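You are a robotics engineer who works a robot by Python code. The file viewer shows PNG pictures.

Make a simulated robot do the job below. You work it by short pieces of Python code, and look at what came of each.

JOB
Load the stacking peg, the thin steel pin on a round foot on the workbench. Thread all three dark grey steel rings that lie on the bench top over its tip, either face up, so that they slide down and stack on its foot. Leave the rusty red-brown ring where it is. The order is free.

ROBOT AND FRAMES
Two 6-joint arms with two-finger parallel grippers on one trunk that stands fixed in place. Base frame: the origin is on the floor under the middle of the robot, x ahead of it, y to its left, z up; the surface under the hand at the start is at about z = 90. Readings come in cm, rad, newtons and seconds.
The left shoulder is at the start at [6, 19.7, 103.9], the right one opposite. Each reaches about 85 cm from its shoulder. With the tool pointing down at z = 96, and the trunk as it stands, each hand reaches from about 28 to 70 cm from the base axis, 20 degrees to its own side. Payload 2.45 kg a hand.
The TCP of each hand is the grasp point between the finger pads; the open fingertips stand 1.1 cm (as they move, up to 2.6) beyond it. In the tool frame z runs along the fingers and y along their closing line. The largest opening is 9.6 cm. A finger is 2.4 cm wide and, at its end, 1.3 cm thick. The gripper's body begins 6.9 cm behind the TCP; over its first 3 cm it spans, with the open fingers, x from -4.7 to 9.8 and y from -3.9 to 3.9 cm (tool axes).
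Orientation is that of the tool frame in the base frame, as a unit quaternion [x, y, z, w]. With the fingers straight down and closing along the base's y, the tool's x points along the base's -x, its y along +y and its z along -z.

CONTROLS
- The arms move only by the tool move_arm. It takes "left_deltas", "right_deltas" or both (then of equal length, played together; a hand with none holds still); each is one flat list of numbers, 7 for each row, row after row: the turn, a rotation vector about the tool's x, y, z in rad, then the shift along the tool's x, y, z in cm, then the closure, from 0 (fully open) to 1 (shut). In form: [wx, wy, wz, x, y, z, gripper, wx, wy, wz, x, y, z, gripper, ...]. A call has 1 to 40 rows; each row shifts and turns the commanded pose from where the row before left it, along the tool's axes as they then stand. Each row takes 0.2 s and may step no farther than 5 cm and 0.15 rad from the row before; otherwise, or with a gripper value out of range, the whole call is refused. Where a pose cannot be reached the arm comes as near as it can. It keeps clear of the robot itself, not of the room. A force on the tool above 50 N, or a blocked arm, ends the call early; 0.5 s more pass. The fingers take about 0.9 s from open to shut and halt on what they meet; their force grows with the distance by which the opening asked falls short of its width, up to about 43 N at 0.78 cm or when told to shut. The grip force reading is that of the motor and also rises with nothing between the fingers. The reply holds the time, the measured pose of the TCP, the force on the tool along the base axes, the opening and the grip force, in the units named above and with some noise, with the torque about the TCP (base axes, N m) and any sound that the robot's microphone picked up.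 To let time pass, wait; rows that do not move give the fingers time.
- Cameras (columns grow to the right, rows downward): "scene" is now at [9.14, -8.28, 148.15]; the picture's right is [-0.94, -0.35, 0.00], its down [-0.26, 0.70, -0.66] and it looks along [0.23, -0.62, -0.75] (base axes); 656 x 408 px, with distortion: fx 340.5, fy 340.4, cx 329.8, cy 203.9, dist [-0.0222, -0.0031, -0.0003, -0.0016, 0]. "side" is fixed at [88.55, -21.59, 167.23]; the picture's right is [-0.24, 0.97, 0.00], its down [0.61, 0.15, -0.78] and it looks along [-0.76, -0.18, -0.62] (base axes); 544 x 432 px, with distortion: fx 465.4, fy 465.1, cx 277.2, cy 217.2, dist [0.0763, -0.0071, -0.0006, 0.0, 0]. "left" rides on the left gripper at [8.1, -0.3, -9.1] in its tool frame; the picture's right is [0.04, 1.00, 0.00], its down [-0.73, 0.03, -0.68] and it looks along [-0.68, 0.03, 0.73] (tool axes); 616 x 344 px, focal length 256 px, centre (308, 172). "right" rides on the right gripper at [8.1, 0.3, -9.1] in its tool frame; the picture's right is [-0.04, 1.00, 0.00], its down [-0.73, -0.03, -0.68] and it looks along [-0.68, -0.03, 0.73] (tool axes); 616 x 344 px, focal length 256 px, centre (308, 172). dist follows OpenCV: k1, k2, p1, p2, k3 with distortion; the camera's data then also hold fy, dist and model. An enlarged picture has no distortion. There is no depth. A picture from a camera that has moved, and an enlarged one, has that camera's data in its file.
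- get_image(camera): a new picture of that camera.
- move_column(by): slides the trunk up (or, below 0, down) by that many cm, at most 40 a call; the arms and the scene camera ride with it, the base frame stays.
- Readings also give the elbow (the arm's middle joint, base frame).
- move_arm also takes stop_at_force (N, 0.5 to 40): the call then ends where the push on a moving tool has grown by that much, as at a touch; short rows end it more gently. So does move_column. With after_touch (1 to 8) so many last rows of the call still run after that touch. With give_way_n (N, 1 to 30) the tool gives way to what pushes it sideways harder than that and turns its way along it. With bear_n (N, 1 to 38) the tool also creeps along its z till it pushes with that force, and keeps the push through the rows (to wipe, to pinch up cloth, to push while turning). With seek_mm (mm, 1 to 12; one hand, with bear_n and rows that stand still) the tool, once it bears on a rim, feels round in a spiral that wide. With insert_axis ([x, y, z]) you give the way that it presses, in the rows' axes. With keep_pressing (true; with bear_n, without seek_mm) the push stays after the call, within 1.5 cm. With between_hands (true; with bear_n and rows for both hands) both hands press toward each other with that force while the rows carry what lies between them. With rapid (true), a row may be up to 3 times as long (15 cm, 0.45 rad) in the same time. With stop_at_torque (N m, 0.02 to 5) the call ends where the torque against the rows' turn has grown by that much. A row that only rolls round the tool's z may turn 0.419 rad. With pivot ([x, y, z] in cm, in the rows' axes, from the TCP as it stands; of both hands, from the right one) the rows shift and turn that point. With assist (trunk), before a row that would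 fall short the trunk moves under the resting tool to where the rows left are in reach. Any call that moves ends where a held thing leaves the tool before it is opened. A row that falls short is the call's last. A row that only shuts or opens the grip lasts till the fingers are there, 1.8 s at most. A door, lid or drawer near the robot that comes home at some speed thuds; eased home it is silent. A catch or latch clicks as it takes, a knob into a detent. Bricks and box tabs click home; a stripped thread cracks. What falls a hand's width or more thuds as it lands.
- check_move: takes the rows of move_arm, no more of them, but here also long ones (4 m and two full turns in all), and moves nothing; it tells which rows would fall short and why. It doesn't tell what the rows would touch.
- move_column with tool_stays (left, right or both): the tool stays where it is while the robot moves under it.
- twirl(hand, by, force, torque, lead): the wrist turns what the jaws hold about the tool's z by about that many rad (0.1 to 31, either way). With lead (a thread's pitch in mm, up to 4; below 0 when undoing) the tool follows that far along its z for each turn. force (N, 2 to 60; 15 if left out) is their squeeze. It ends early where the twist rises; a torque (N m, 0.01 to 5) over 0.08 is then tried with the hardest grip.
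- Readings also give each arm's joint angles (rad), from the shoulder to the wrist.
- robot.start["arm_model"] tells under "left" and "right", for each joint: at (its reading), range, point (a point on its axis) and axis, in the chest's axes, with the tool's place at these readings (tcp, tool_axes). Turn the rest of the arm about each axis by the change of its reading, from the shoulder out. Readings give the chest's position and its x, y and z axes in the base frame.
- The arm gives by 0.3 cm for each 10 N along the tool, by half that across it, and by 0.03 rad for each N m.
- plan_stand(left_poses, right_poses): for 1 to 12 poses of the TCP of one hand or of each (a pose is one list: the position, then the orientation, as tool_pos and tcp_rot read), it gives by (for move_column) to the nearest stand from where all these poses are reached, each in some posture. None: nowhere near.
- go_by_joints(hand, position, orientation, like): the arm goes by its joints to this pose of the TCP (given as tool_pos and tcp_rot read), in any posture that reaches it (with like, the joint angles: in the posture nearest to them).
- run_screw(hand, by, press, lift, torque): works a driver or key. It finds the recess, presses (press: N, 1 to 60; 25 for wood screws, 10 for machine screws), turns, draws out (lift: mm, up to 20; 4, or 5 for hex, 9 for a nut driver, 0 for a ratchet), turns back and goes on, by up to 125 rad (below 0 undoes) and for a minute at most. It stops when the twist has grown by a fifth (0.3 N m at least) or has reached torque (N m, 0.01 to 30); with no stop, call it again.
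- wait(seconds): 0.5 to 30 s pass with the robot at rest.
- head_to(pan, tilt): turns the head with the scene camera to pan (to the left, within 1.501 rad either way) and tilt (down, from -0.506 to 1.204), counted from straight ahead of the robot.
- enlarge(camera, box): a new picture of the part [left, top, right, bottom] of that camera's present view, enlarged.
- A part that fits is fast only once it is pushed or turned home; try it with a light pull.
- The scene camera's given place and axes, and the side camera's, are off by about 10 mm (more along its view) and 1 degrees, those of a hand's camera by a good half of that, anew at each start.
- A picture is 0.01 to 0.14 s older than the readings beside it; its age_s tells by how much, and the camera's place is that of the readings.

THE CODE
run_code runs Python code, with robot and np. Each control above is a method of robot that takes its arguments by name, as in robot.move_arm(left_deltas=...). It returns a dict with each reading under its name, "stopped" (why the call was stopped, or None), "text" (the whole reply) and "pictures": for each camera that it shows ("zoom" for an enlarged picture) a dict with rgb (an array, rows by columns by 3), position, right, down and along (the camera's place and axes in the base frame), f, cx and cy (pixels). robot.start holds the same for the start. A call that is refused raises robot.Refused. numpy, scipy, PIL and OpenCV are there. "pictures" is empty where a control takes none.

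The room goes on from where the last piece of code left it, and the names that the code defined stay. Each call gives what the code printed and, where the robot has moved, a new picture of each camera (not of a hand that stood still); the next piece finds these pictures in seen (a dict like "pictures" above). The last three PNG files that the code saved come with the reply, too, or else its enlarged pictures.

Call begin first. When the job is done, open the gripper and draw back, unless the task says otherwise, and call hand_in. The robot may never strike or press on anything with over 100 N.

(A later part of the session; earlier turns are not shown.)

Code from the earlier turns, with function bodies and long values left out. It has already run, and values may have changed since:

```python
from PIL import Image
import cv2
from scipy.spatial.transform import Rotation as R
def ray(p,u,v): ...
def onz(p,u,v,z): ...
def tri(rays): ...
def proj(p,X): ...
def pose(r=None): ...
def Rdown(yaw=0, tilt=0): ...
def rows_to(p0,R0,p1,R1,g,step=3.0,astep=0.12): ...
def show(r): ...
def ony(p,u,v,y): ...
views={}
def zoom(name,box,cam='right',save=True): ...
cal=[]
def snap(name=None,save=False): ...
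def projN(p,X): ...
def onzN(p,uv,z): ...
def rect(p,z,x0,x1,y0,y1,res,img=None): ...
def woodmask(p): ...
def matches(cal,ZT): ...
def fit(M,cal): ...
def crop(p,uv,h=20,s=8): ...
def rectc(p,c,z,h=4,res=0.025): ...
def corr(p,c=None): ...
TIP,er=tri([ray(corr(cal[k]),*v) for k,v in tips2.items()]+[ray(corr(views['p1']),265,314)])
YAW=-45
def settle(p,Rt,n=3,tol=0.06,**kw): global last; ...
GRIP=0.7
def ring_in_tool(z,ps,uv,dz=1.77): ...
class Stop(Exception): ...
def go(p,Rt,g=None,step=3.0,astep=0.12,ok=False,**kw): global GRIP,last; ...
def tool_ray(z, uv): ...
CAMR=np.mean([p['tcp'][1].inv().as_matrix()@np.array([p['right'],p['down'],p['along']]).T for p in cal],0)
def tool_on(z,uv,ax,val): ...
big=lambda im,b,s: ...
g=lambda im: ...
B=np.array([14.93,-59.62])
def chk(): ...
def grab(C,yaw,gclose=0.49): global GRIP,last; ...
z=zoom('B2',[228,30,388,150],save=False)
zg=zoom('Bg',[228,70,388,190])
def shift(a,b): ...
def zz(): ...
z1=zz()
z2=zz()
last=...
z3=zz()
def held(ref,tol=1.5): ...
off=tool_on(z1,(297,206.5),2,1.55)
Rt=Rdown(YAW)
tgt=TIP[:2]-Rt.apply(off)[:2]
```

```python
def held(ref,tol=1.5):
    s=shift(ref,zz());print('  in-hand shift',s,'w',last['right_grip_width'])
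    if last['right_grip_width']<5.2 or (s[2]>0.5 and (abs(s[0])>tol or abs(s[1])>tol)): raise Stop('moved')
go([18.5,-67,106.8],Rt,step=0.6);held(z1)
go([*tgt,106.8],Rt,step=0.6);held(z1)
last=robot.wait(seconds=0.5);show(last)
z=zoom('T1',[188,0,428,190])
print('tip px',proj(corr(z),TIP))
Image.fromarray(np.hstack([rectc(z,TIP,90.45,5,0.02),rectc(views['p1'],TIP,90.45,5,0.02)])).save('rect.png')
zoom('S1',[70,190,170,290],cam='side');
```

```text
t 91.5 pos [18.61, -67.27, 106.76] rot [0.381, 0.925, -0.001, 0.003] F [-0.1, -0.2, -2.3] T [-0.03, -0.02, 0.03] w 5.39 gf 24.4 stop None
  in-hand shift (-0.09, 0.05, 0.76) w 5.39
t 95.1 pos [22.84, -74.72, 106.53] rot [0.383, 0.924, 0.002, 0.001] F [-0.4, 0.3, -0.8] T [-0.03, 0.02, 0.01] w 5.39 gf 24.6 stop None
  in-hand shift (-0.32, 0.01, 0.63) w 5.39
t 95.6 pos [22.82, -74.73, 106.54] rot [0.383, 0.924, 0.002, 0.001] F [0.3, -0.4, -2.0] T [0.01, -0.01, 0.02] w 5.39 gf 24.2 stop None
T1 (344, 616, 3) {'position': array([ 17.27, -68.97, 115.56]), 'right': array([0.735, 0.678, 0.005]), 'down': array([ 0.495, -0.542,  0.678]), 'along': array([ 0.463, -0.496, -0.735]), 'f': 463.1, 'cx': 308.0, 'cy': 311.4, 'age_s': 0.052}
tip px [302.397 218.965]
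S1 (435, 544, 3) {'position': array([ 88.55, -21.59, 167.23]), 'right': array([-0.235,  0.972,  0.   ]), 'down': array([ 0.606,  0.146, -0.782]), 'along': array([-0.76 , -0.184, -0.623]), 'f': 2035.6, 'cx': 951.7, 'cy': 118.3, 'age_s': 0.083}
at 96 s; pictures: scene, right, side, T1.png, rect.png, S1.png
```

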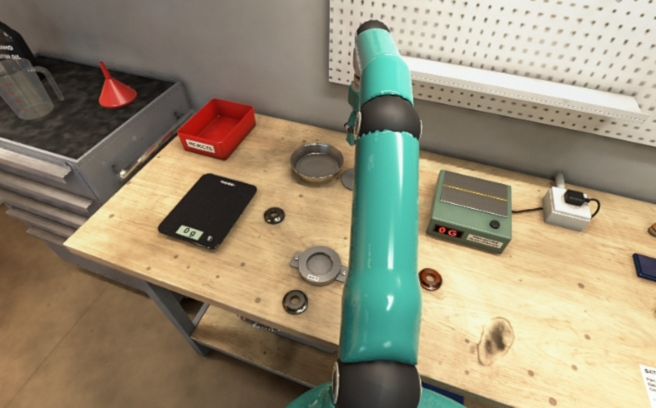

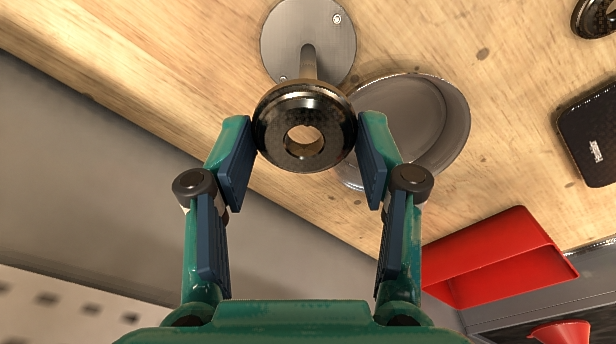

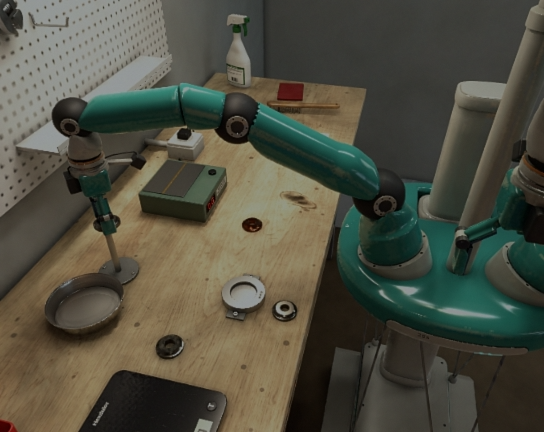

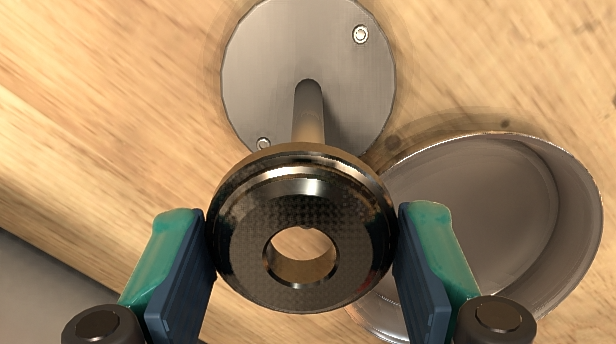

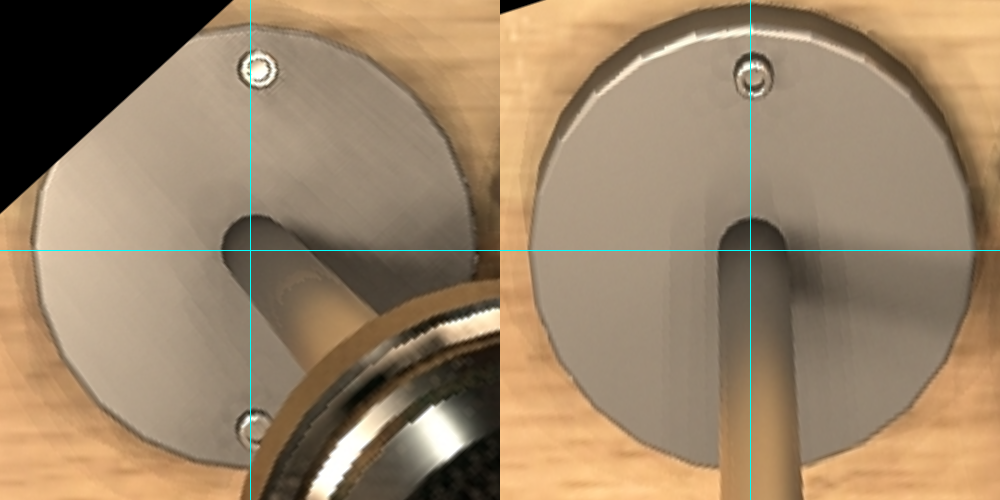

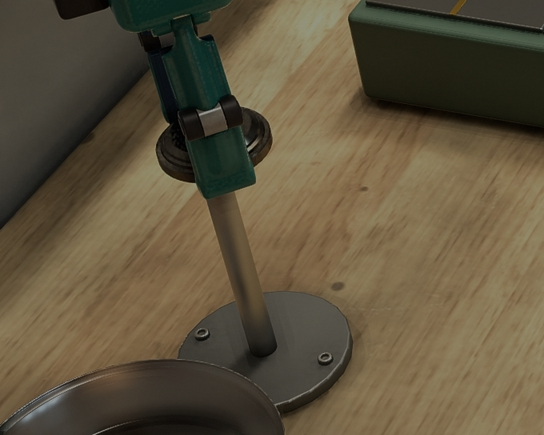

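```python
def tcp_from_cam(p):
    M=np.array([p['right'],p['down'],p['along']]).T
    Rm=R.from_matrix(M@np.linalg.inv(CAMR))
    return p['position']-Rm.apply([8.1,0.3,-9.1]),Rm
def rel(d,n=1,**kw):
    global last
    v=pose()[1].inv().apply(np.array(d,float)/n)
    last=robot.move_arm(right_deltas=[0,0,0,*map(float,v),GRIP]*n,**kw); show(last)
pc,Rc=tcp_from_cam(z); ringc=pc+Rc.apply(off); print(pc,ringc)
d=np.r_[TIP[:2]+[0.1,0.02]-ringc[:2],-0.7];print(d)
rel(d,4,stop_at_force=3);chk()
last=robot.wait(seconds=0.5);show(last)
z=zoom('T2',[252,100,356,170])
print('tip px',proj(corr(z),TIP),tcp_from_cam(z)[0])
```

```text
[ 22.804 -74.873 106.447] [ 22.742 -74.79  104.898]
[ 0.266 -0.157 -0.7  ]
t 96.7 pos [23.17, -75.02, 106.08] rot [0.383, 0.924, 0.002, 0.001] F [0.9, 0.5, -1.8] T [0.01, 0.0, 0.01] w 5.39 gf 24.2 stop None
t 96.7 pos [23.17, -75.02, 106.08] rot [0.383, 0.924, 0.002, 0.001] F [0.9, 0.5, -1.8] T [0.01, 0.0, 0.01] w 5.39 gf 24.2 stop None
t 97.2 pos [23.16, -75.0, 106.08] rot [0.383, 0.924, 0.002, 0.001] F [0.3, -0.8, -1.9] T [0.02, 0.01, 0.03] w 5.39 gf 24.1 stop None
T2 (344, 616, 3) {'position': array([ 17.56, -69.12, 115.03]), 'right': array([0.736, 0.677, 0.005]), 'down': array([ 0.494, -0.542,  0.679]), 'along': array([ 0.463, -0.497, -0.734]), 'f': 1256.9, 'cx': 327.7, 'cy': 353.8, 'age_s': 0.049}
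tip px [303.655 103.153] [ 23.093 -75.041 105.929]
at 97 s; pictures: scene, right, side, T2.png
```

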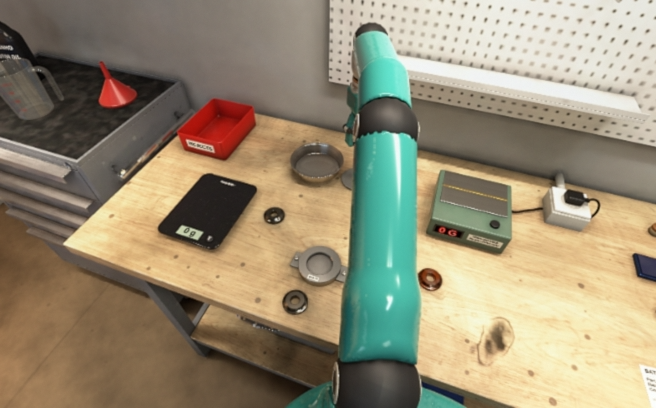

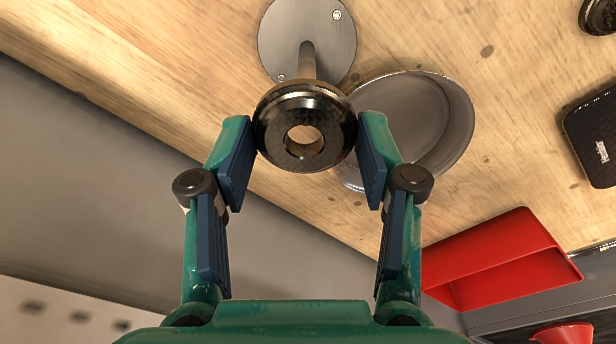

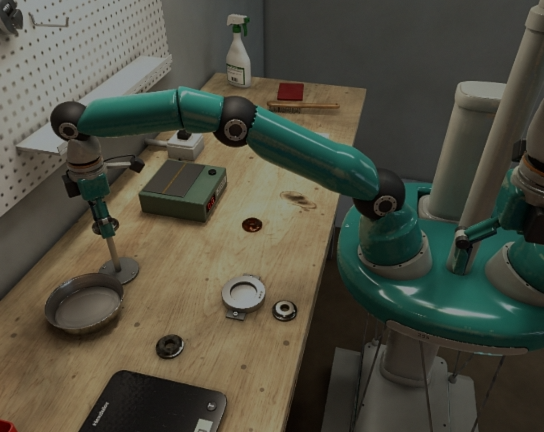

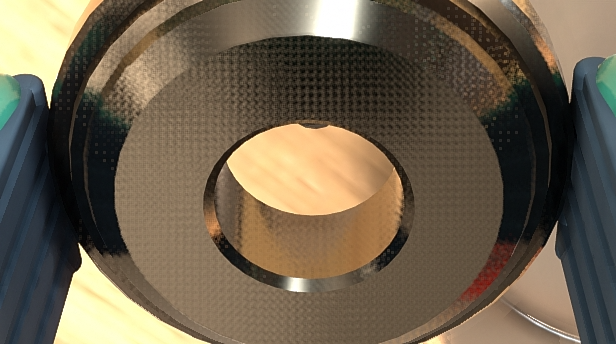

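```python
rel([0,0,-1.8],12,stop_at_force=3)
z=zoom('T2',[252,100,356,170])
if not last['stopped']:
    rel([0,0,-1.6],10,stop_at_force=3)
    z=zoom('T3',[252,100,356,170])
```

```text
t 100.0 pos [23.14, -75.04, 104.06] rot [0.383, 0.924, 0.002, 0.001] F [-0.3, -0.1, -1.4] T [0.03, 0.0, -0.02] w 5.39 gf 24.9 stop None
T2 (344, 616, 3) {'position': array([ 17.52, -69.08, 113.25]), 'right': array([0.735, 0.678, 0.005]), 'down': array([ 0.496, -0.542,  0.678]), 'along': array([ 0.463, -0.496, -0.735]), 'f': 1256.9, 'cx': 327.7, 'cy': 353.8, 'age_s': 0.056}
t 102.4 pos [23.11, -75.05, 102.64] rot [0.383, 0.924, 0.002, 0.001] F [0.1, -0.4, -1.6] T [0.03, 0.01, 0.01] w 5.39 gf 24.6 stop None
T3 (344, 616, 3) {'position': array([ 17.38, -69.14, 111.57]), 'right': array([0.735, 0.678, 0.007]), 'down': array([ 0.494, -0.542,  0.679]), 'along': array([ 0.464, -0.496, -0.734]), 'f': 1256.9, 'cx': 327.7, 'cy': 353.8, 'age_s': 0.028}
at 102 s; pictures: scene, right, side, T2.png, T3.png
```

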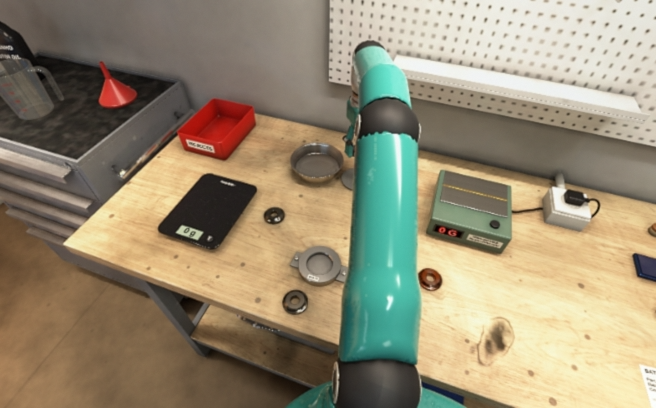

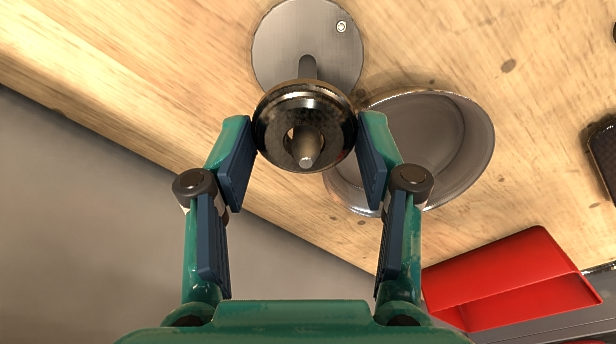

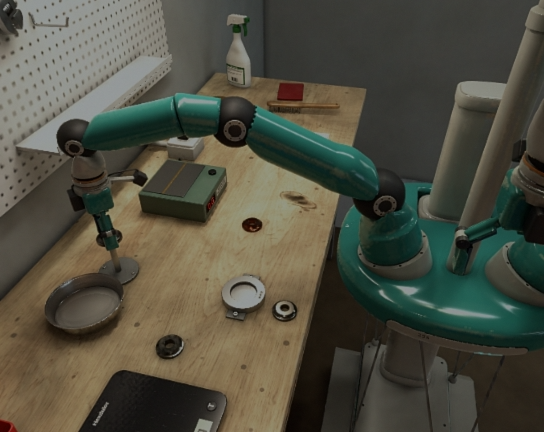

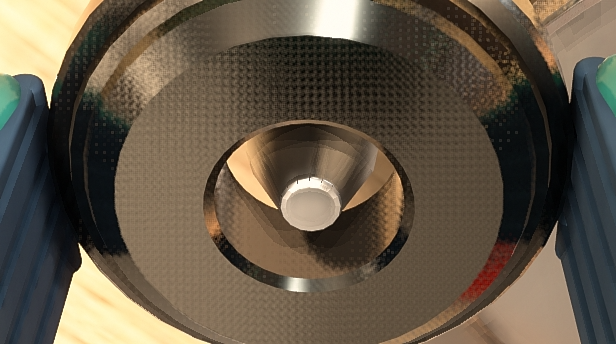

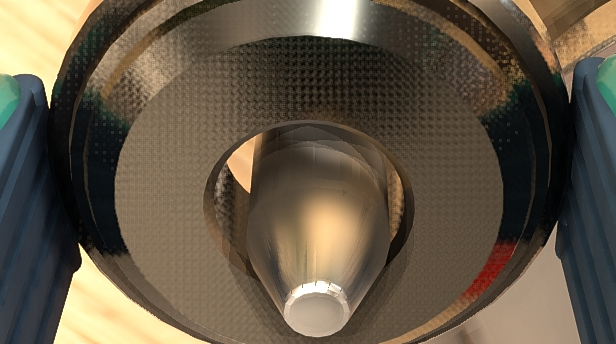

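```python
rel([0.05,0.05,-3.0],12,stop_at_force=3);chk()
z=zoom('T2',[188,60,428,260])
rel([0,0,96.6-pose()[0][2]],12,stop_at_force=3);chk()
last=robot.wait(seconds=0.5);show(last)
zoom('S1',[70,190,170,290],cam='side');
```

```text
t 105.1 pos [23.06, -74.98, 99.66] rot [0.383, 0.924, 0.002, 0.001] F [0.3, -0.8, -1.1] T [-0.02, -0.01, 0.01] w 5.39 gf 24.6 stop None
t 105.1 pos [23.06, -74.98, 99.66] rot [0.383, 0.924, 0.002, 0.001] F [0.3, -0.8, -1.1] T [-0.02, -0.01, 0.01] w 5.39 gf 24.6 stop None
T2 (344, 616, 3) {'position': array([ 17.43, -69.16, 108.74]), 'right': array([0.735, 0.678, 0.004]), 'down': array([ 0.496, -0.541,  0.679]), 'along': array([ 0.462, -0.497, -0.734]), 'f': 439.9, 'cx': 308.0, 'cy': 192.6, 'age_s': 0.034}
t 108.0 pos [23.14, -74.95, 96.61] rot [0.383, 0.924, 0.002, 0.001] F [-0.1, 0.1, -1.5] T [0.01, -0.01, 0.0] w 5.39 gf 24.1 stop None
t 108.0 pos [23.14, -74.95, 96.61] rot [0.383, 0.924, 0.002, 0.001] F [-0.1, 0.1, -1.5] T [0.01, -0.01, 0.0] w 5.39 gf 24.1 stop None
t 108.5 pos [23.16, -74.94, 96.6] rot [0.383, 0.924, 0.002, 0.001] F [-0.3, 0.4, -2.2] T [0.01, 0.0, 0.0] w 5.39 gf 24.9 stop None
S1 (435, 544, 3) {'position': array([ 88.55, -21.59, 167.23]), 'right': array([-0.235,  0.972,  0.   ]), 'down': array([ 0.606,  0.146, -0.782]), 'along': array([-0.76 , -0.184, -0.623]), 'f': 2035.6, 'cx': 951.7, 'cy': 118.3, 'age_s': 0.098}
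at 108 s; pictures: scene, right, side, T2.png, S1.png
```

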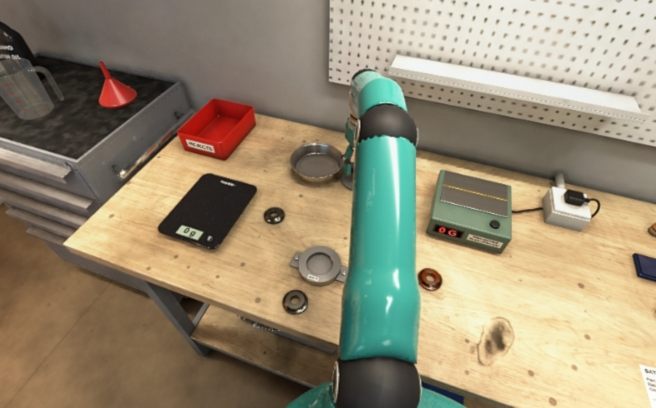

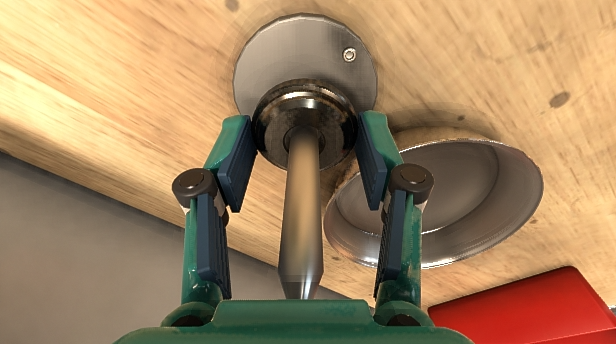

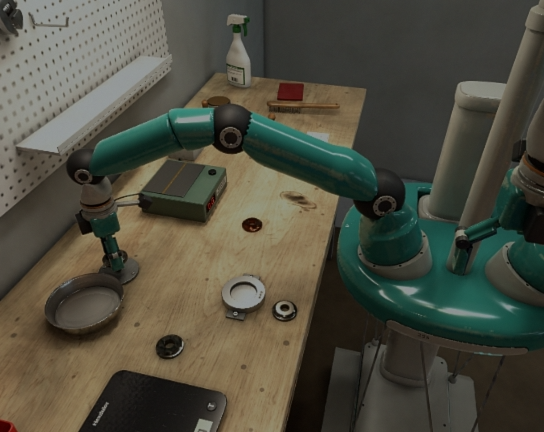

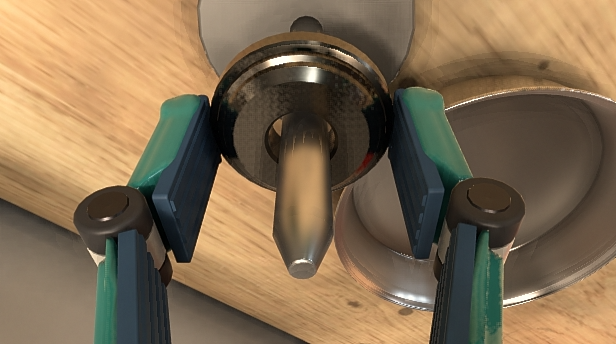

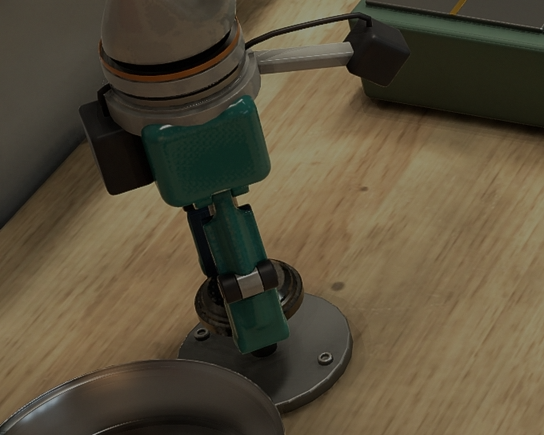

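```python
def release():
    global last,GRIP
    GRIP=0.33
    last=robot.move_arm(right_deltas=[0,0,0,0,0,0,0.45,0,0,0,0,0,0,0.40,0,0,0,0,0,0,GRIP,0,0,0,0,0,0,GRIP]);show(last)
    print([l for l in last['text'].split('\n') if not l.startswith(('left','right','chest','trunk','head','time'))])
    last=robot.wait(seconds=1)
release()
rel([0,0,10.4],10,stop_at_force=6);chk()
zoom('S1',[70,190,170,290],cam='side');
go([25,-66,107],Rt,step=2)
A=np.array([39.3,-55.12])
go([*A,104],Rt,g=0.25,step=2.5)
go([*A,96],Rt,step=2)
last=robot.wait(seconds=0.5)
z=zoom('A2',[228,30,388,150],save=False)
Image.fromarray(rectc(z,A,90.95,4,0.0125)).save('rect.png')
```

```text
t 109.5 pos [23.16, -74.91, 96.64] rot [0.383, 0.924, 0.002, 0.0] F [0.9, 0.3, 0.6] T [-0.03, -0.03, 0.01] w 6.44 gf 0.1 stop None
[]
t 115.1 pos [22.93, -74.91, 107.13] rot [0.383, 0.924, 0.001, 0.001] F [-0.6, 0.9, -0.3] T [0.03, -0.02, 0.01] w 6.44 gf 0.0 stop None
t 115.1 pos [22.93, -74.91, 107.13] rot [0.383, 0.924, 0.001, 0.001] F [-0.6, 0.9, -0.3] T [0.03, -0.02, 0.01] w 6.44 gf 0.0 stop None
S1 (435, 544, 3) {'position': array([ 88.55, -21.59, 167.23]), 'right': array([-0.235,  0.972,  0.   ]), 'down': array([ 0.606,  0.146, -0.782]), 'along': array([-0.76 , -0.184, -0.623]), 'f': 2035.6, 'cx': 951.7, 'cy': 118.3, 'age_s': 0.047}
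t 116.5 pos [25.11, -66.19, 107.06] rot [0.383, 0.924, 0.0, 0.001] F [-0.3, 0.5, -0.2] T [0.0, 0.01, 0.0] w 6.44 gf 0.1 stop None
t 118.5 pos [39.57, -55.24, 104.04] rot [0.383, 0.924, 0.001, -0.004] F [-0.3, -1.2, 0.3] T [-0.01, 0.02, -0.01] w 7.24 gf 0.0 stop None
t 120.1 pos [39.13, -54.83, 95.76] rot [0.383, 0.924, -0.001, 0.0] F [0.7, 0.1, -0.5] T [-0.01, -0.01, 0.0] w 7.24 gf 0.0 stop None
A2 (344, 616, 3) {'position': array([ 33.6 , -48.96, 104.81]), 'right': array([ 0.735,  0.678, -0.003]), 'down': array([ 0.5  , -0.539,  0.678]), 'along': array([ 0.458, -0.499, -0.735]), 'f': 733.2, 'cx': 308.0, 'cy': 407.1, 'age_s': 0.042}
at 121 s; pictures: scene, right, side, S1.png, rect.png
```

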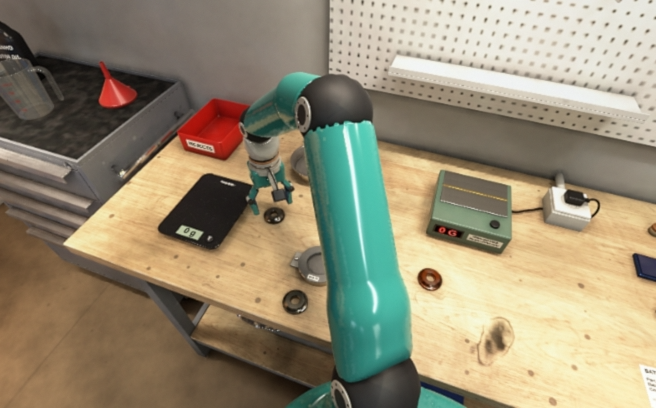

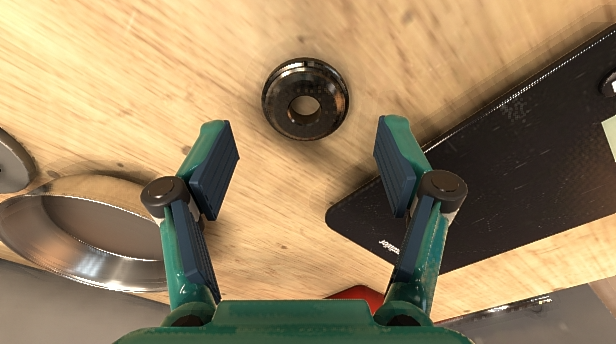

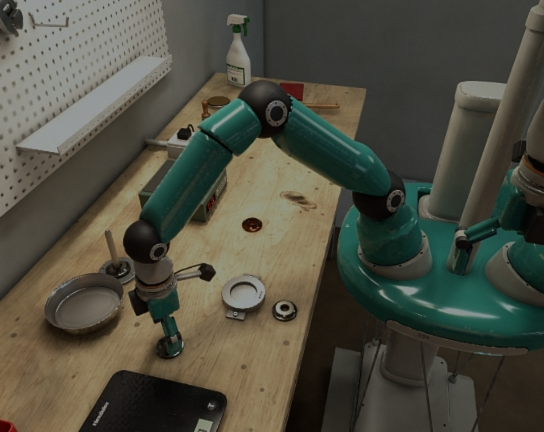

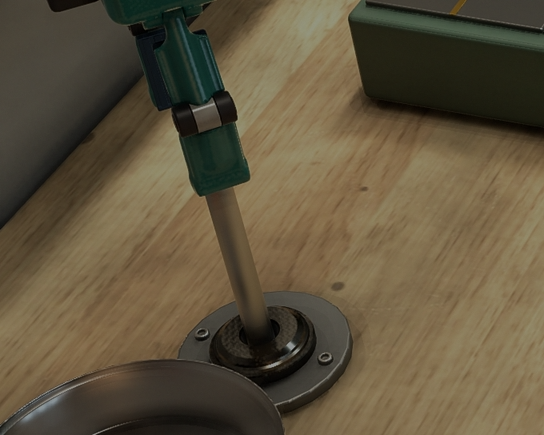

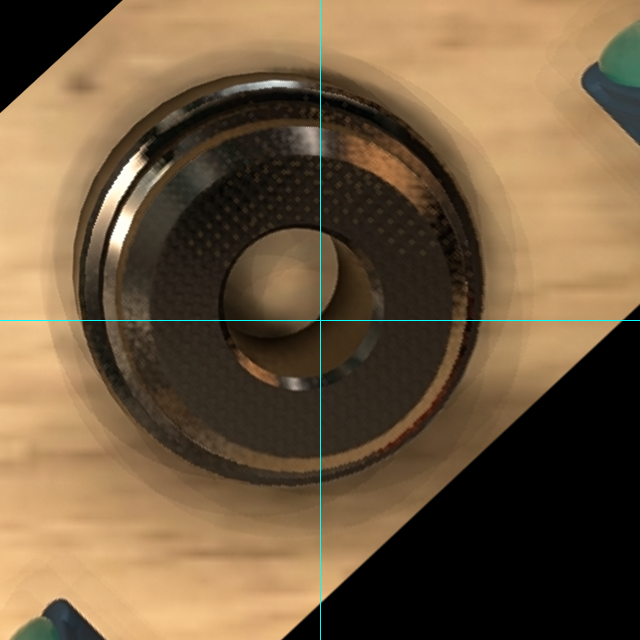

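```python
def grab2(z,C,gclose=0.49):
    global last,GRIP
    pc,Rc=tcp_from_cam(z); print('cam tcp',pc)
    GRIP=0.35
    rel([C[0]-pc[0],C[1]-pc[1],92.85-pc[2]],8,stop_at_force=4)
    if last['stopped']: raise Stop(last['text'])
    last=robot.move_arm(right_deltas=[0,0,0,0,0,0.06,GRIP]*20,stop_at_force=2.5);show(last)
    if not last['stopped'] or pose()[0][2]>92.6: raise Stop('no bench touch where expected')
    last=robot.wait(seconds=0.5);show(last)
    rows=[]
    for g_ in (0.39,0.42,0.44,0.46,gclose,gclose,gclose): rows+=[0,0,0,0,0,0,g_]
    last=robot.move_arm(right_deltas=rows);GRIP=gclose;chk()
    last=robot.wait(seconds=0.5);show(last)
def test_hold():
    global last
    zg=zz()
    last=robot.move_arm(right_deltas=[0,0,0,0,0,-0.25,GRIP]*5);chk()
    z1=zz();print(shift(zg,z1))
    last=robot.move_arm(right_deltas=([0,0,0,0,0,-0.6,GRIP]*2+[0,0,0,0,0,0.6,GRIP]*2)*2);chk()
    last=robot.wait(seconds=2);chk()
    z3=zz();print(shift(z1,z3))
    Image.fromarray(np.hstack([zg['rgb'],z3['rgb']])).save('cmp.png')
    return z3
grab2(z,[39.08,-54.98])
zA=test_hold()
```

```text
cam tcp [ 39.077 -54.903  95.689]
t 122.7 pos [39.04, -54.98, 92.99] rot [0.383, 0.924, 0.002, 0.001] F [-0.3, 0.2, 0.0] T [0.0, 0.01, -0.02] w 6.25 gf 0.0 stop None
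t 126.9 pos [39.19, -55.16, 92.26] rot [0.383, 0.924, 0.001, 0.001] F [-0.3, 0.4, 2.7] T [-0.06, 0.08, -0.02] w 6.25 gf 0.5 stop stopped in row 18 (right hand): the force on the tool changed by as much as was asked; the commanded pose now lies on the row's line, as far along as the tool got
t 127.4 pos [39.17, -55.18, 92.25] rot [0.383, 0.924, 0.0, 0.001] F [1.4, 0.3, 1.7] T [-0.04, 0.04, 0.0] w 6.25 gf 0.4 stop None
t 129.3 pos [38.97, -55.06, 92.42] rot [0.383, 0.924, 0.0, 0.0] F [0.2, -0.9, 4.1] T [0.02, 0.0, 0.03] w 5.38 gf 20.7 stop None
t 129.8 pos [38.97, -55.05, 92.42] rot [0.383, 0.924, 0.0, 0.0] F [-0.8, -0.3, 4.6] T [0.06, 0.05, -0.04] w 5.38 gf 20.1 stop None
t 131.1 pos [39.21, -55.11, 93.34] rot [0.383, 0.924, -0.001, -0.001] F [0.1, 0.0, -1.0] T [0.04, 0.01, 0.01] w 5.38 gf 19.8 stop None
(0.17, -0.1, 0.81)
t 133.2 pos [39.02, -54.94, 93.43] rot [0.383, 0.924, -0.002, -0.001] F [0.4, -0.2, -2.2] T [0.02, -0.02, 0.0] w 5.38 gf 20.3 stop None
t 135.2 pos [39.23, -55.0, 93.41] rot [0.383, 0.924, -0.001, 0.0] F [-0.6, 0.1, -1.3] T [0.01, 0.01, 0.02] w 5.38 gf 20.4 stop None
(0.02, 0.0, 1.0)
at 135 s; pictures: scene, right, side, cmp.png
```

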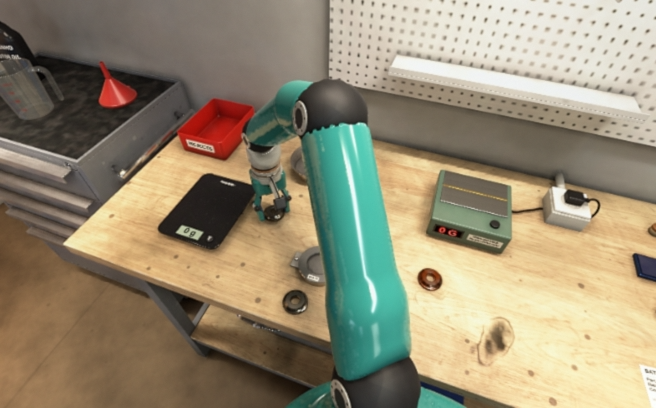

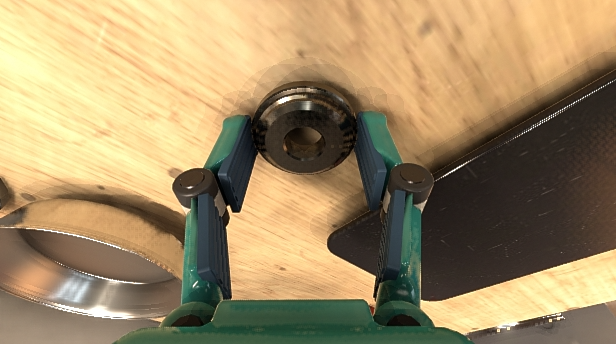

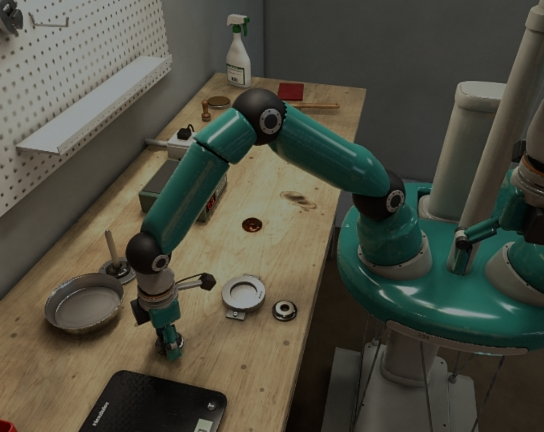

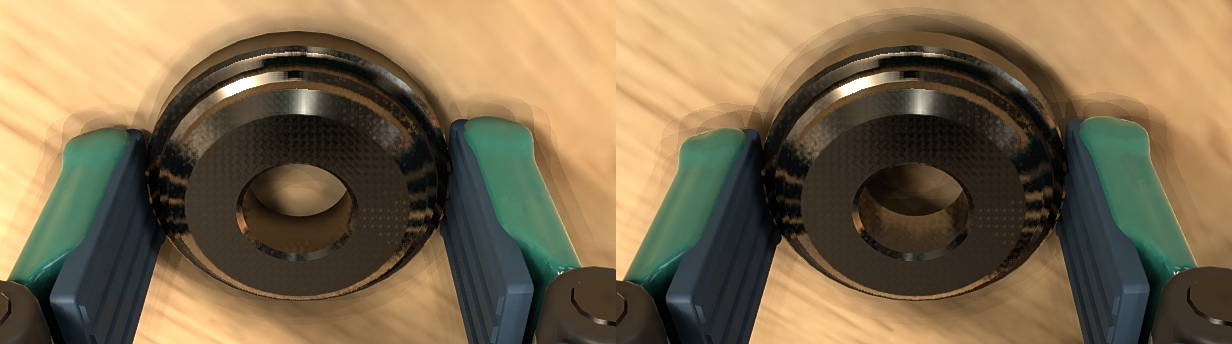

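```python
def over_pin(off,ref):
    global last
    tgt=TIP[:2]+[0.08,0.02]-Rt.apply(off)[:2]; print(tgt)
    go([*tgt,106.8],Rt,step=0.6);held(ref)
    last=robot.wait(seconds=0.5)
    z=zz();pc,Rc=tcp_from_cam(z); ringc=pc+Rc.apply(off)
    d=np.r_[TIP[:2]+[0.08,0.02]-ringc[:2],105.9-pc[2]];print(pc,d)
    rel(d,4,stop_at_force=3);chk()
    last=robot.wait(seconds=0.5)
    z=zoom('T1',[188,0,428,190],save=False);pc,Rc=tcp_from_cam(z);print('ring at',pc+Rc.apply(off))
    Image.fromarray(rectc(z,TIP,90.45,5,0.02)).save('rect.png')
    zoom('T2',[252,100,356,170])
off=tool_on(zA,(297,212),2,1.57);print(off)
go([33,-58,98],Rt,step=0.6);held(zA)
go([23,-66,106.8],Rt,step=0.6);held(zA)
over_pin(off,zA)
```

```text
[-0.031 -0.001  1.57 ]
t 138.4 pos [33.04, -58.18, 98.03] rot [0.383, 0.924, -0.001, 0.001] F [-0.8, -0.2, -0.2] T [-0.01, -0.01, -0.01] w 5.38 gf 20.9 stop None
  in-hand shift (0.23, -0.84, 0.36) w 5.38
t 143.9 pos [22.58, -65.98, 106.62] rot [0.383, 0.924, 0.0, 0.001] F [-0.2, 0.1, -1.9] T [0.01, 0.01, 0.01] w 5.38 gf 20.7 stop None
  in-hand shift (-0.05, -0.29, 0.56) w 5.38
[ 22.966 -74.924]
t 147.3 pos [23.07, -74.94, 106.79] rot [0.383, 0.924, 0.004, -0.004] F [-0.4, 1.0, -1.2] T [0.03, -0.01, 0.01] w 5.38 gf 20.3 stop None
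  in-hand shift (0.02, -0.18, 0.46) w 5.38
[ 23.09  -74.979 106.811] [-0.115  0.041 -0.911]
t 149.0 pos [23.11, -74.97, 105.95] rot [0.383, 0.924, 0.004, -0.003] F [-0.6, 0.7, -1.1] T [0.01, -0.01, 0.02] w 5.38 gf 20.5 stop None
t 149.0 pos [23.11, -74.97, 105.95] rot [0.383, 0.924, 0.004, -0.003] F [-0.6, 0.7, -1.1] T [0.01, -0.01, 0.02] w 5.38 gf 20.5 stop None
T1 (344, 616, 3) {'position': array([ 17.46, -68.99, 114.99]), 'right': array([0.735, 0.678, 0.004]), 'down': array([ 0.499, -0.545,  0.674]), 'along': array([ 0.459, -0.493, -0.739]), 'f': 463.1, 'cx': 308.0, 'cy': 311.4, 'age_s': 0.033}
ring at [ 22.963 -74.866 104.255]
T2 (344, 616, 3) {'position': array([ 17.46, -68.99, 114.99]), 'right': array([0.735, 0.678, 0.004]), 'down': array([ 0.499, -0.545,  0.674]), 'along': array([ 0.459, -0.493, -0.739]), 'f': 1256.9, 'cx': 327.7, 'cy': 353.8, 'age_s': 0.033}
at 150 s; pictures: scene, right, side, rect.png, T2.png
```

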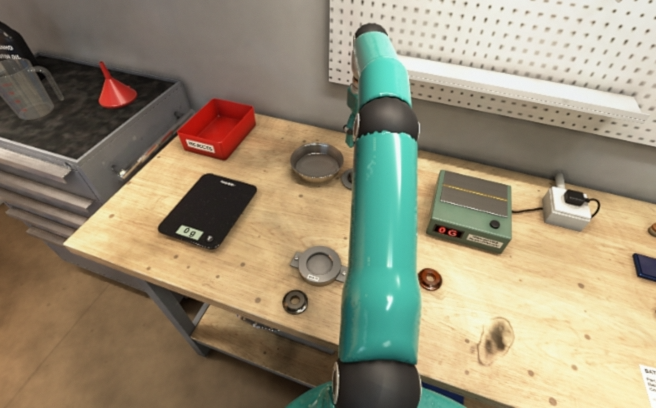

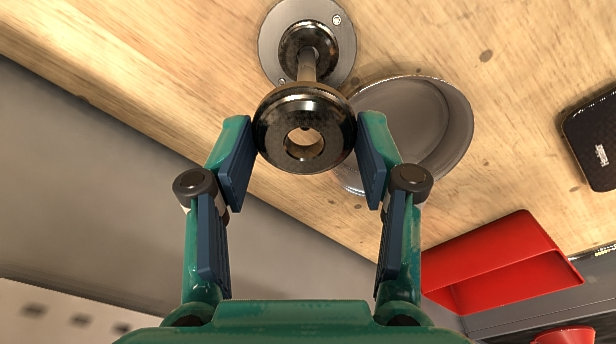

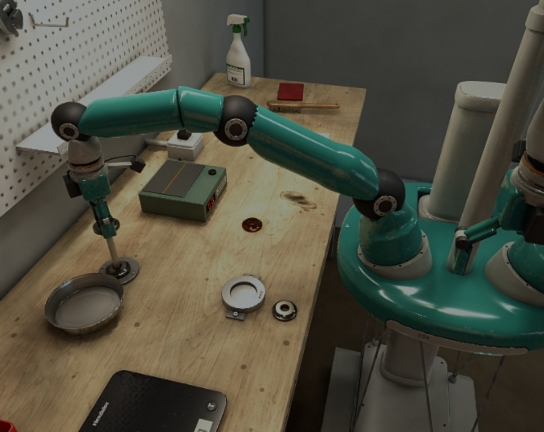

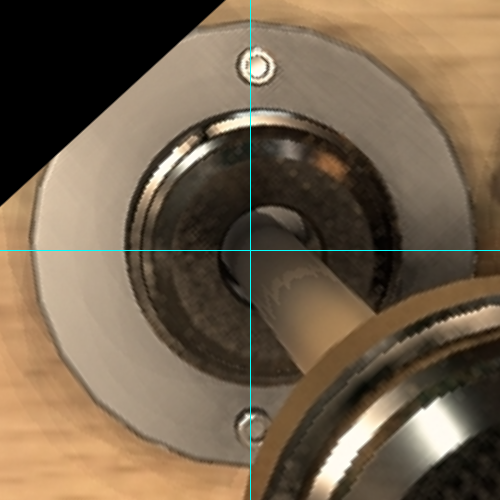

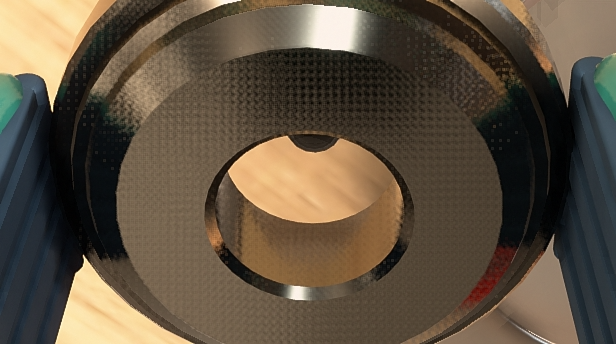

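```python
def thread():
    global last
    rel([0,0,-1.8],12,stop_at_force=3);chk()
    zoom('T2',[252,100,356,170])
    rel([0,0,-1.6],10,stop_at_force=3);chk()
    zoom('T3',[252,100,356,170])
    rel([0,0,96.6-pose()[0][2]],24,stop_at_force=3);chk()
    last=robot.wait(seconds=0.5);show(last)
    zoom('S1',[70,190,170,290],cam='side')
thread()
```

```text
t 152.2 pos [23.02, -74.99, 104.13] rot [0.383, 0.924, 0.004, -0.003] F [0.2, 0.6, -1.8] T [-0.01, -0.01, -0.01] w 5.38 gf 20.3 stop None
t 152.2 pos [23.02, -74.99, 104.13] rot [0.383, 0.924, 0.004, -0.003] F [0.2, 0.6, -1.8] T [-0.01, -0.01, -0.01] w 5.38 gf 20.3 stop None
T2 (344, 616, 3) {'position': array([ 17.48, -69.09, 113.39]), 'right': array([0.735, 0.678, 0.002]), 'down': array([ 0.499, -0.544,  0.675]), 'along': array([ 0.459, -0.495, -0.738]), 'f': 1256.9, 'cx': 327.7, 'cy': 353.8, 'age_s': 0.056}
t 154.7 pos [22.91, -74.84, 102.8] rot [0.384, 0.924, 0.003, -0.002] F [1.4, -1.9, -1.7] T [-0.02, -0.03, 0.02] w 5.38 gf 20.8 stop stopped in row 10 (right hand): the force on the tool changed by as much as was asked; the commanded pose now lies on the row's line, as far along as the tool got
t 154.7 pos [22.91, -74.84, 102.8] rot [0.384, 0.924, 0.003, -0.002] F [1.4, -1.9, -1.7] T [-0.02, -0.03, 0.02] w 5.38 gf 20.8 stop stopped in row 10 (right hand): the force on the tool changed by as much as was asked; the commanded pose now lies on the row's line, as far along as the tool got
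Traceback (most recent call last):
  File "code26", line 11, in <module>
    thread()
    ~~~~~~^^
  File "code26", line 6, in thread
    rel([0,0,-1.6],10,stop_at_force=3);chk()
                                       ~~~^^
  File "code16", line 5, in chk
    if last['stopped'] or 'out of reach' in last['text']: raise Stop(last['text'])
                                                          ^^^^^^^^^^^^^^^^^^^^^^^^
Stop: time: 154.7
left_tool_pos: [43.71, -4.32, 128.79]
left_tcp_rot: [0.001, 1.0, -0.001, 0.0]
left_wrist_force: [-0.4, 0.4, -0.5]
left_wrist_torque: [0.0, 0.01, 0.01]
left_grip_width: 9.6
left_grip_force: 0.0
left_joint angles: [-0.768, 0.696, 0.0, 0.785, -0.264, 1.897, 0.712]
left_elbow: [23.18, 12.08, 138.77]
right_tool_pos: [22.91, -74.84, 102.8]
right_tcp_rot: [0.384, 0.924, 0.003, -0.002]
right_wrist_force: [1.4, -1.9, -1.7]
right_wrist_torque: [-0.02, -0.03, 0.02]
right_grip_width: 5.38
right_grip_force: 20.8
right_joint angles: [1.227, 0.611, 0.0, 0.843, -0.117, 1.365, -0.435]
right_elbow: [13.65, -48.03, 128.03]
right joints allow a turn about the tool's z of: [3.316, -2.443]
trunk travel left (down, up): [-58.5, 0.5]
chest position: [0.05, 0.06, 110.86]
chest axes: [[1.0, 0.0, -0.0007], [0.0, 1.0, 0.0005], [0.0007, -0.0005, 1.0]]
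head pan, tilt: [-1.215, 0.848]
stopped in row 10 (right hand): the force on the tool changed by as much as was asked; the commanded pose now lies on the row's line, as far along as the tool got
at 155 s; pictures: scene, right, side, T2.png
```

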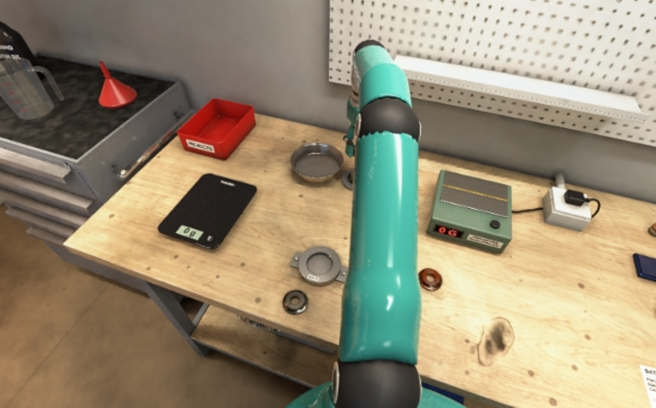

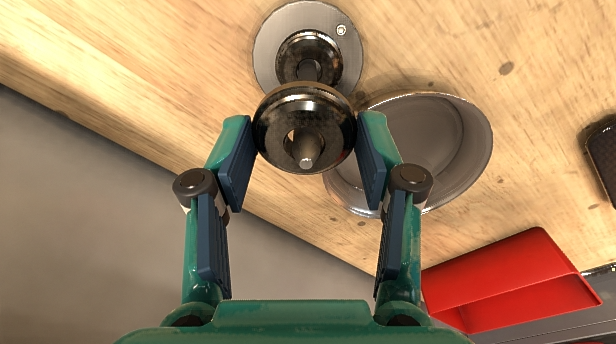

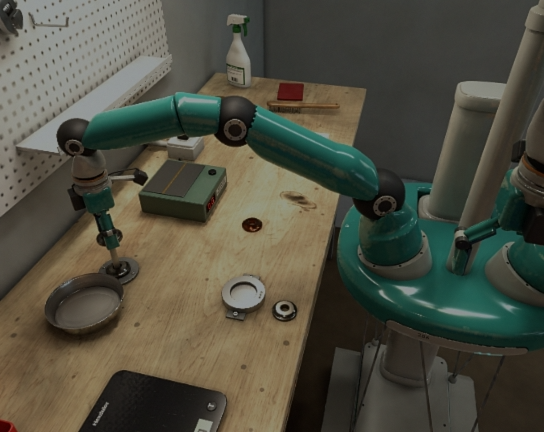

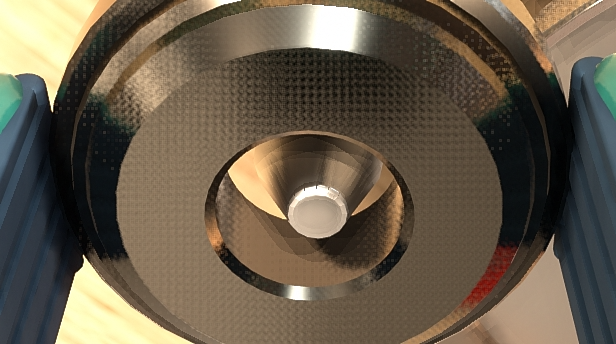

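```python
last=robot.wait(seconds=0.8);show(last)
rel([0.2,-0.1,0],2)
last=robot.wait(seconds=0.8);show(last)
zoom('T3',[252,100,356,170])
rel([0,0,96.6-pose()[0][2]],24,stop_at_force=4)
last=robot.wait(seconds=0.5);show(last)
zoom('S1',[70,190,170,290],cam='side');
```

```text
t 155.4 pos [22.9, -74.84, 102.8] rot [0.384, 0.924, 0.003, -0.002] F [1.4, -1.1, -1.9] T [-0.01, -0.08, 0.01] w 5.38 gf 20.6 stop None
t 156.2 pos [23.18, -75.05, 102.89] rot [0.383, 0.924, 0.004, -0.004] F [-0.1, 0.1, -1.2] T [-0.02, 0.01, -0.01] w 5.38 gf 20.2 stop None
t 157.0 pos [23.17, -75.05, 102.91] rot [0.383, 0.924, 0.004, -0.003] F [0.3, 0.3, -2.1] T [-0.01, -0.01, -0.03] w 5.38 gf 20.4 stop None
T3 (344, 616, 3) {'position': array([ 17.63, -69.26, 111.9 ]), 'right': array([0.736, 0.677, 0.004]), 'down': array([ 0.498, -0.545,  0.674]), 'along': array([ 0.458, -0.494, -0.739]), 'f': 1256.9, 'cx': 327.7, 'cy': 353.8, 'age_s': 0.047}
t 162.1 pos [23.24, -74.95, 96.6] rot [0.383, 0.924, 0.004, -0.004] F [0.1, 0.0, -1.9] T [-0.01, 0.02, -0.03] w 5.38 gf 20.6 stop None
t 162.6 pos [23.24, -74.95, 96.62] rot [0.383, 0.924, 0.004, -0.003] F [-0.1, -0.5, -2.3] T [-0.01, -0.01, -0.01] w 5.38 gf 20.5 stop None
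S1 (435, 544, 3) {'position': array([ 88.55, -21.59, 167.23]), 'right': array([-0.235,  0.972,  0.   ]), 'down': array([ 0.606,  0.146, -0.782]), 'along': array([-0.76 , -0.184, -0.623]), 'f': 2035.6, 'cx': 951.7, 'cy': 118.3, 'age_s': 0.083}
at 163 s; pictures: scene, right, side, T3.png, S1.png
```

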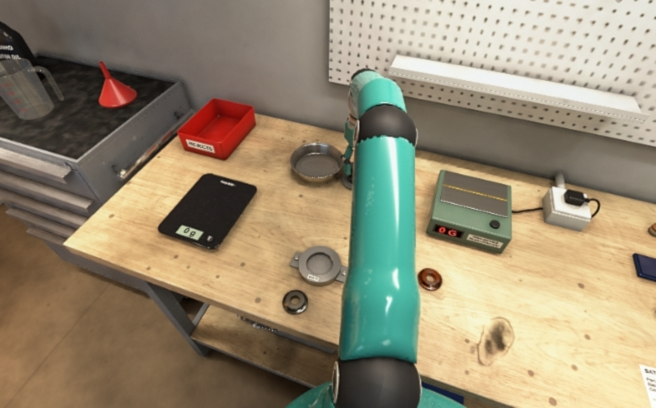

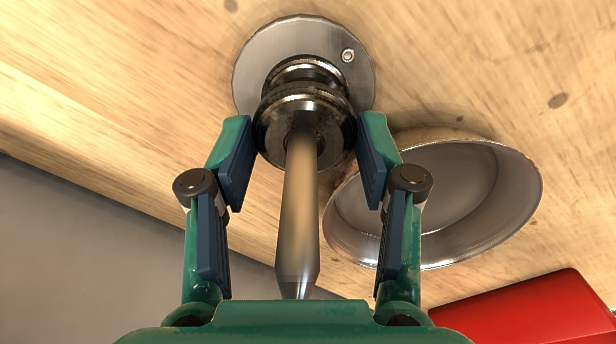

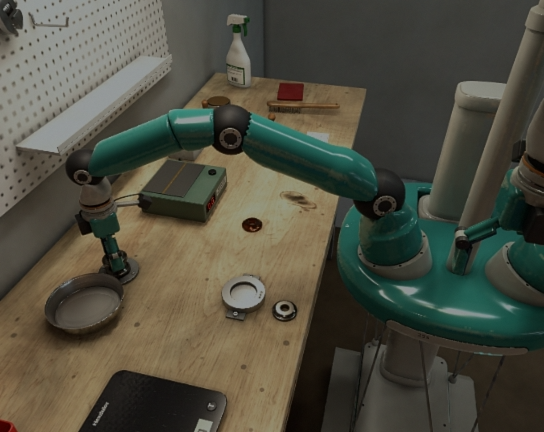

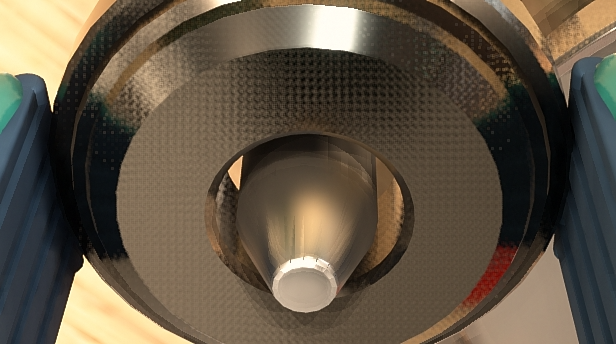

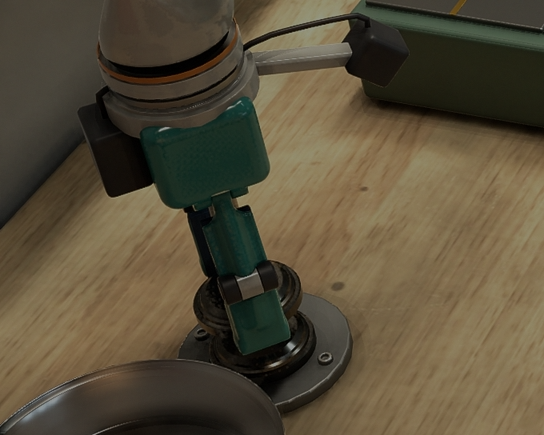

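```python
release()
rel([0,0,10.4],10,stop_at_force=6);chk()
zoom('S1',[70,190,170,290],cam='side');
go([25,-60,107],Rt,step=2)
C=np.array([24.74,-35.34])
for y in (-90,-70,-45):
    rows=rows_to(*pose(),[*C,105],Rdown(y),0.3)+rows_to([*C,105],Rdown(y),[*C,92.2],Rdown(y),0.3)
    print(y,robot.check_move(right_deltas=rows)['text'])
im=np.hstack([rect(corr(cal[k]),90.9,12,36,-54,-28,0.05)[0] for k in (4,6)])
Image.fromarray(im).save('rect.png')
```

```text
t 164.0 pos [23.27, -74.94, 96.64] rot [0.382, 0.924, 0.003, -0.004] F [-0.2, 0.1, -0.4] T [-0.02, -0.02, 0.0] w 6.37 gf 0.0 stop None
[]
t 169.6 pos [22.95, -74.89, 107.09] rot [0.382, 0.924, 0.004, -0.004] F [0.4, -0.3, 0.1] T [0.03, 0.0, 0.03] w 6.37 gf 0.0 stop None
t 169.6 pos [22.95, -74.89, 107.09] rot [0.382, 0.924, 0.004, -0.004] F [0.4, -0.3, 0.1] T [0.03, 0.0, 0.03] w 6.37 gf 0.0 stop None
S1 (435, 544, 3) {'position': array([ 88.55, -21.59, 167.23]), 'right': array([-0.235,  0.972,  0.   ]), 'down': array([ 0.606,  0.146, -0.782]), 'along': array([-0.76 , -0.184, -0.623]), 'f': 2035.6, 'cx': 951.7, 'cy': 118.3, 'age_s': 0.099}
t 171.7 pos [25.24, -60.13, 107.02] rot [0.384, 0.923, -0.003, 0.001] F [0.0, -0.7, 0.4] T [-0.02, 0.0, 0.01] w 6.37 gf 0.1 stop None
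-90 right hand would fall short: row 14 (row 14: joint 3 at its end (1 is at the shoulder); short by 0.9 cm and 0.0 rad; the last pose is in reach with the trunk moved by -5.0 cm; with assist the robot looks for a place from which the rows are in reach)
-70 right hand would fall short: row 14 (row 14: joint 3 at its end (1 is at the shoulder); short by 0.9 cm and 0.0 rad; the last pose is in reach with the trunk moved by -5.0 cm; with assist the robot looks for a place from which the rows are in reach)
-45 right hand would fall short: row 14 (row 14: joint 3 at its end (1 is at the shoulder); short by 0.9 cm and 0.0 rad; the last pose is in reach with the trunk moved by -5.0 cm; with assist the robot looks for a place from which the rows are in reach)
at 172 s; pictures: scene, right, side, S1.png, rect.png
```

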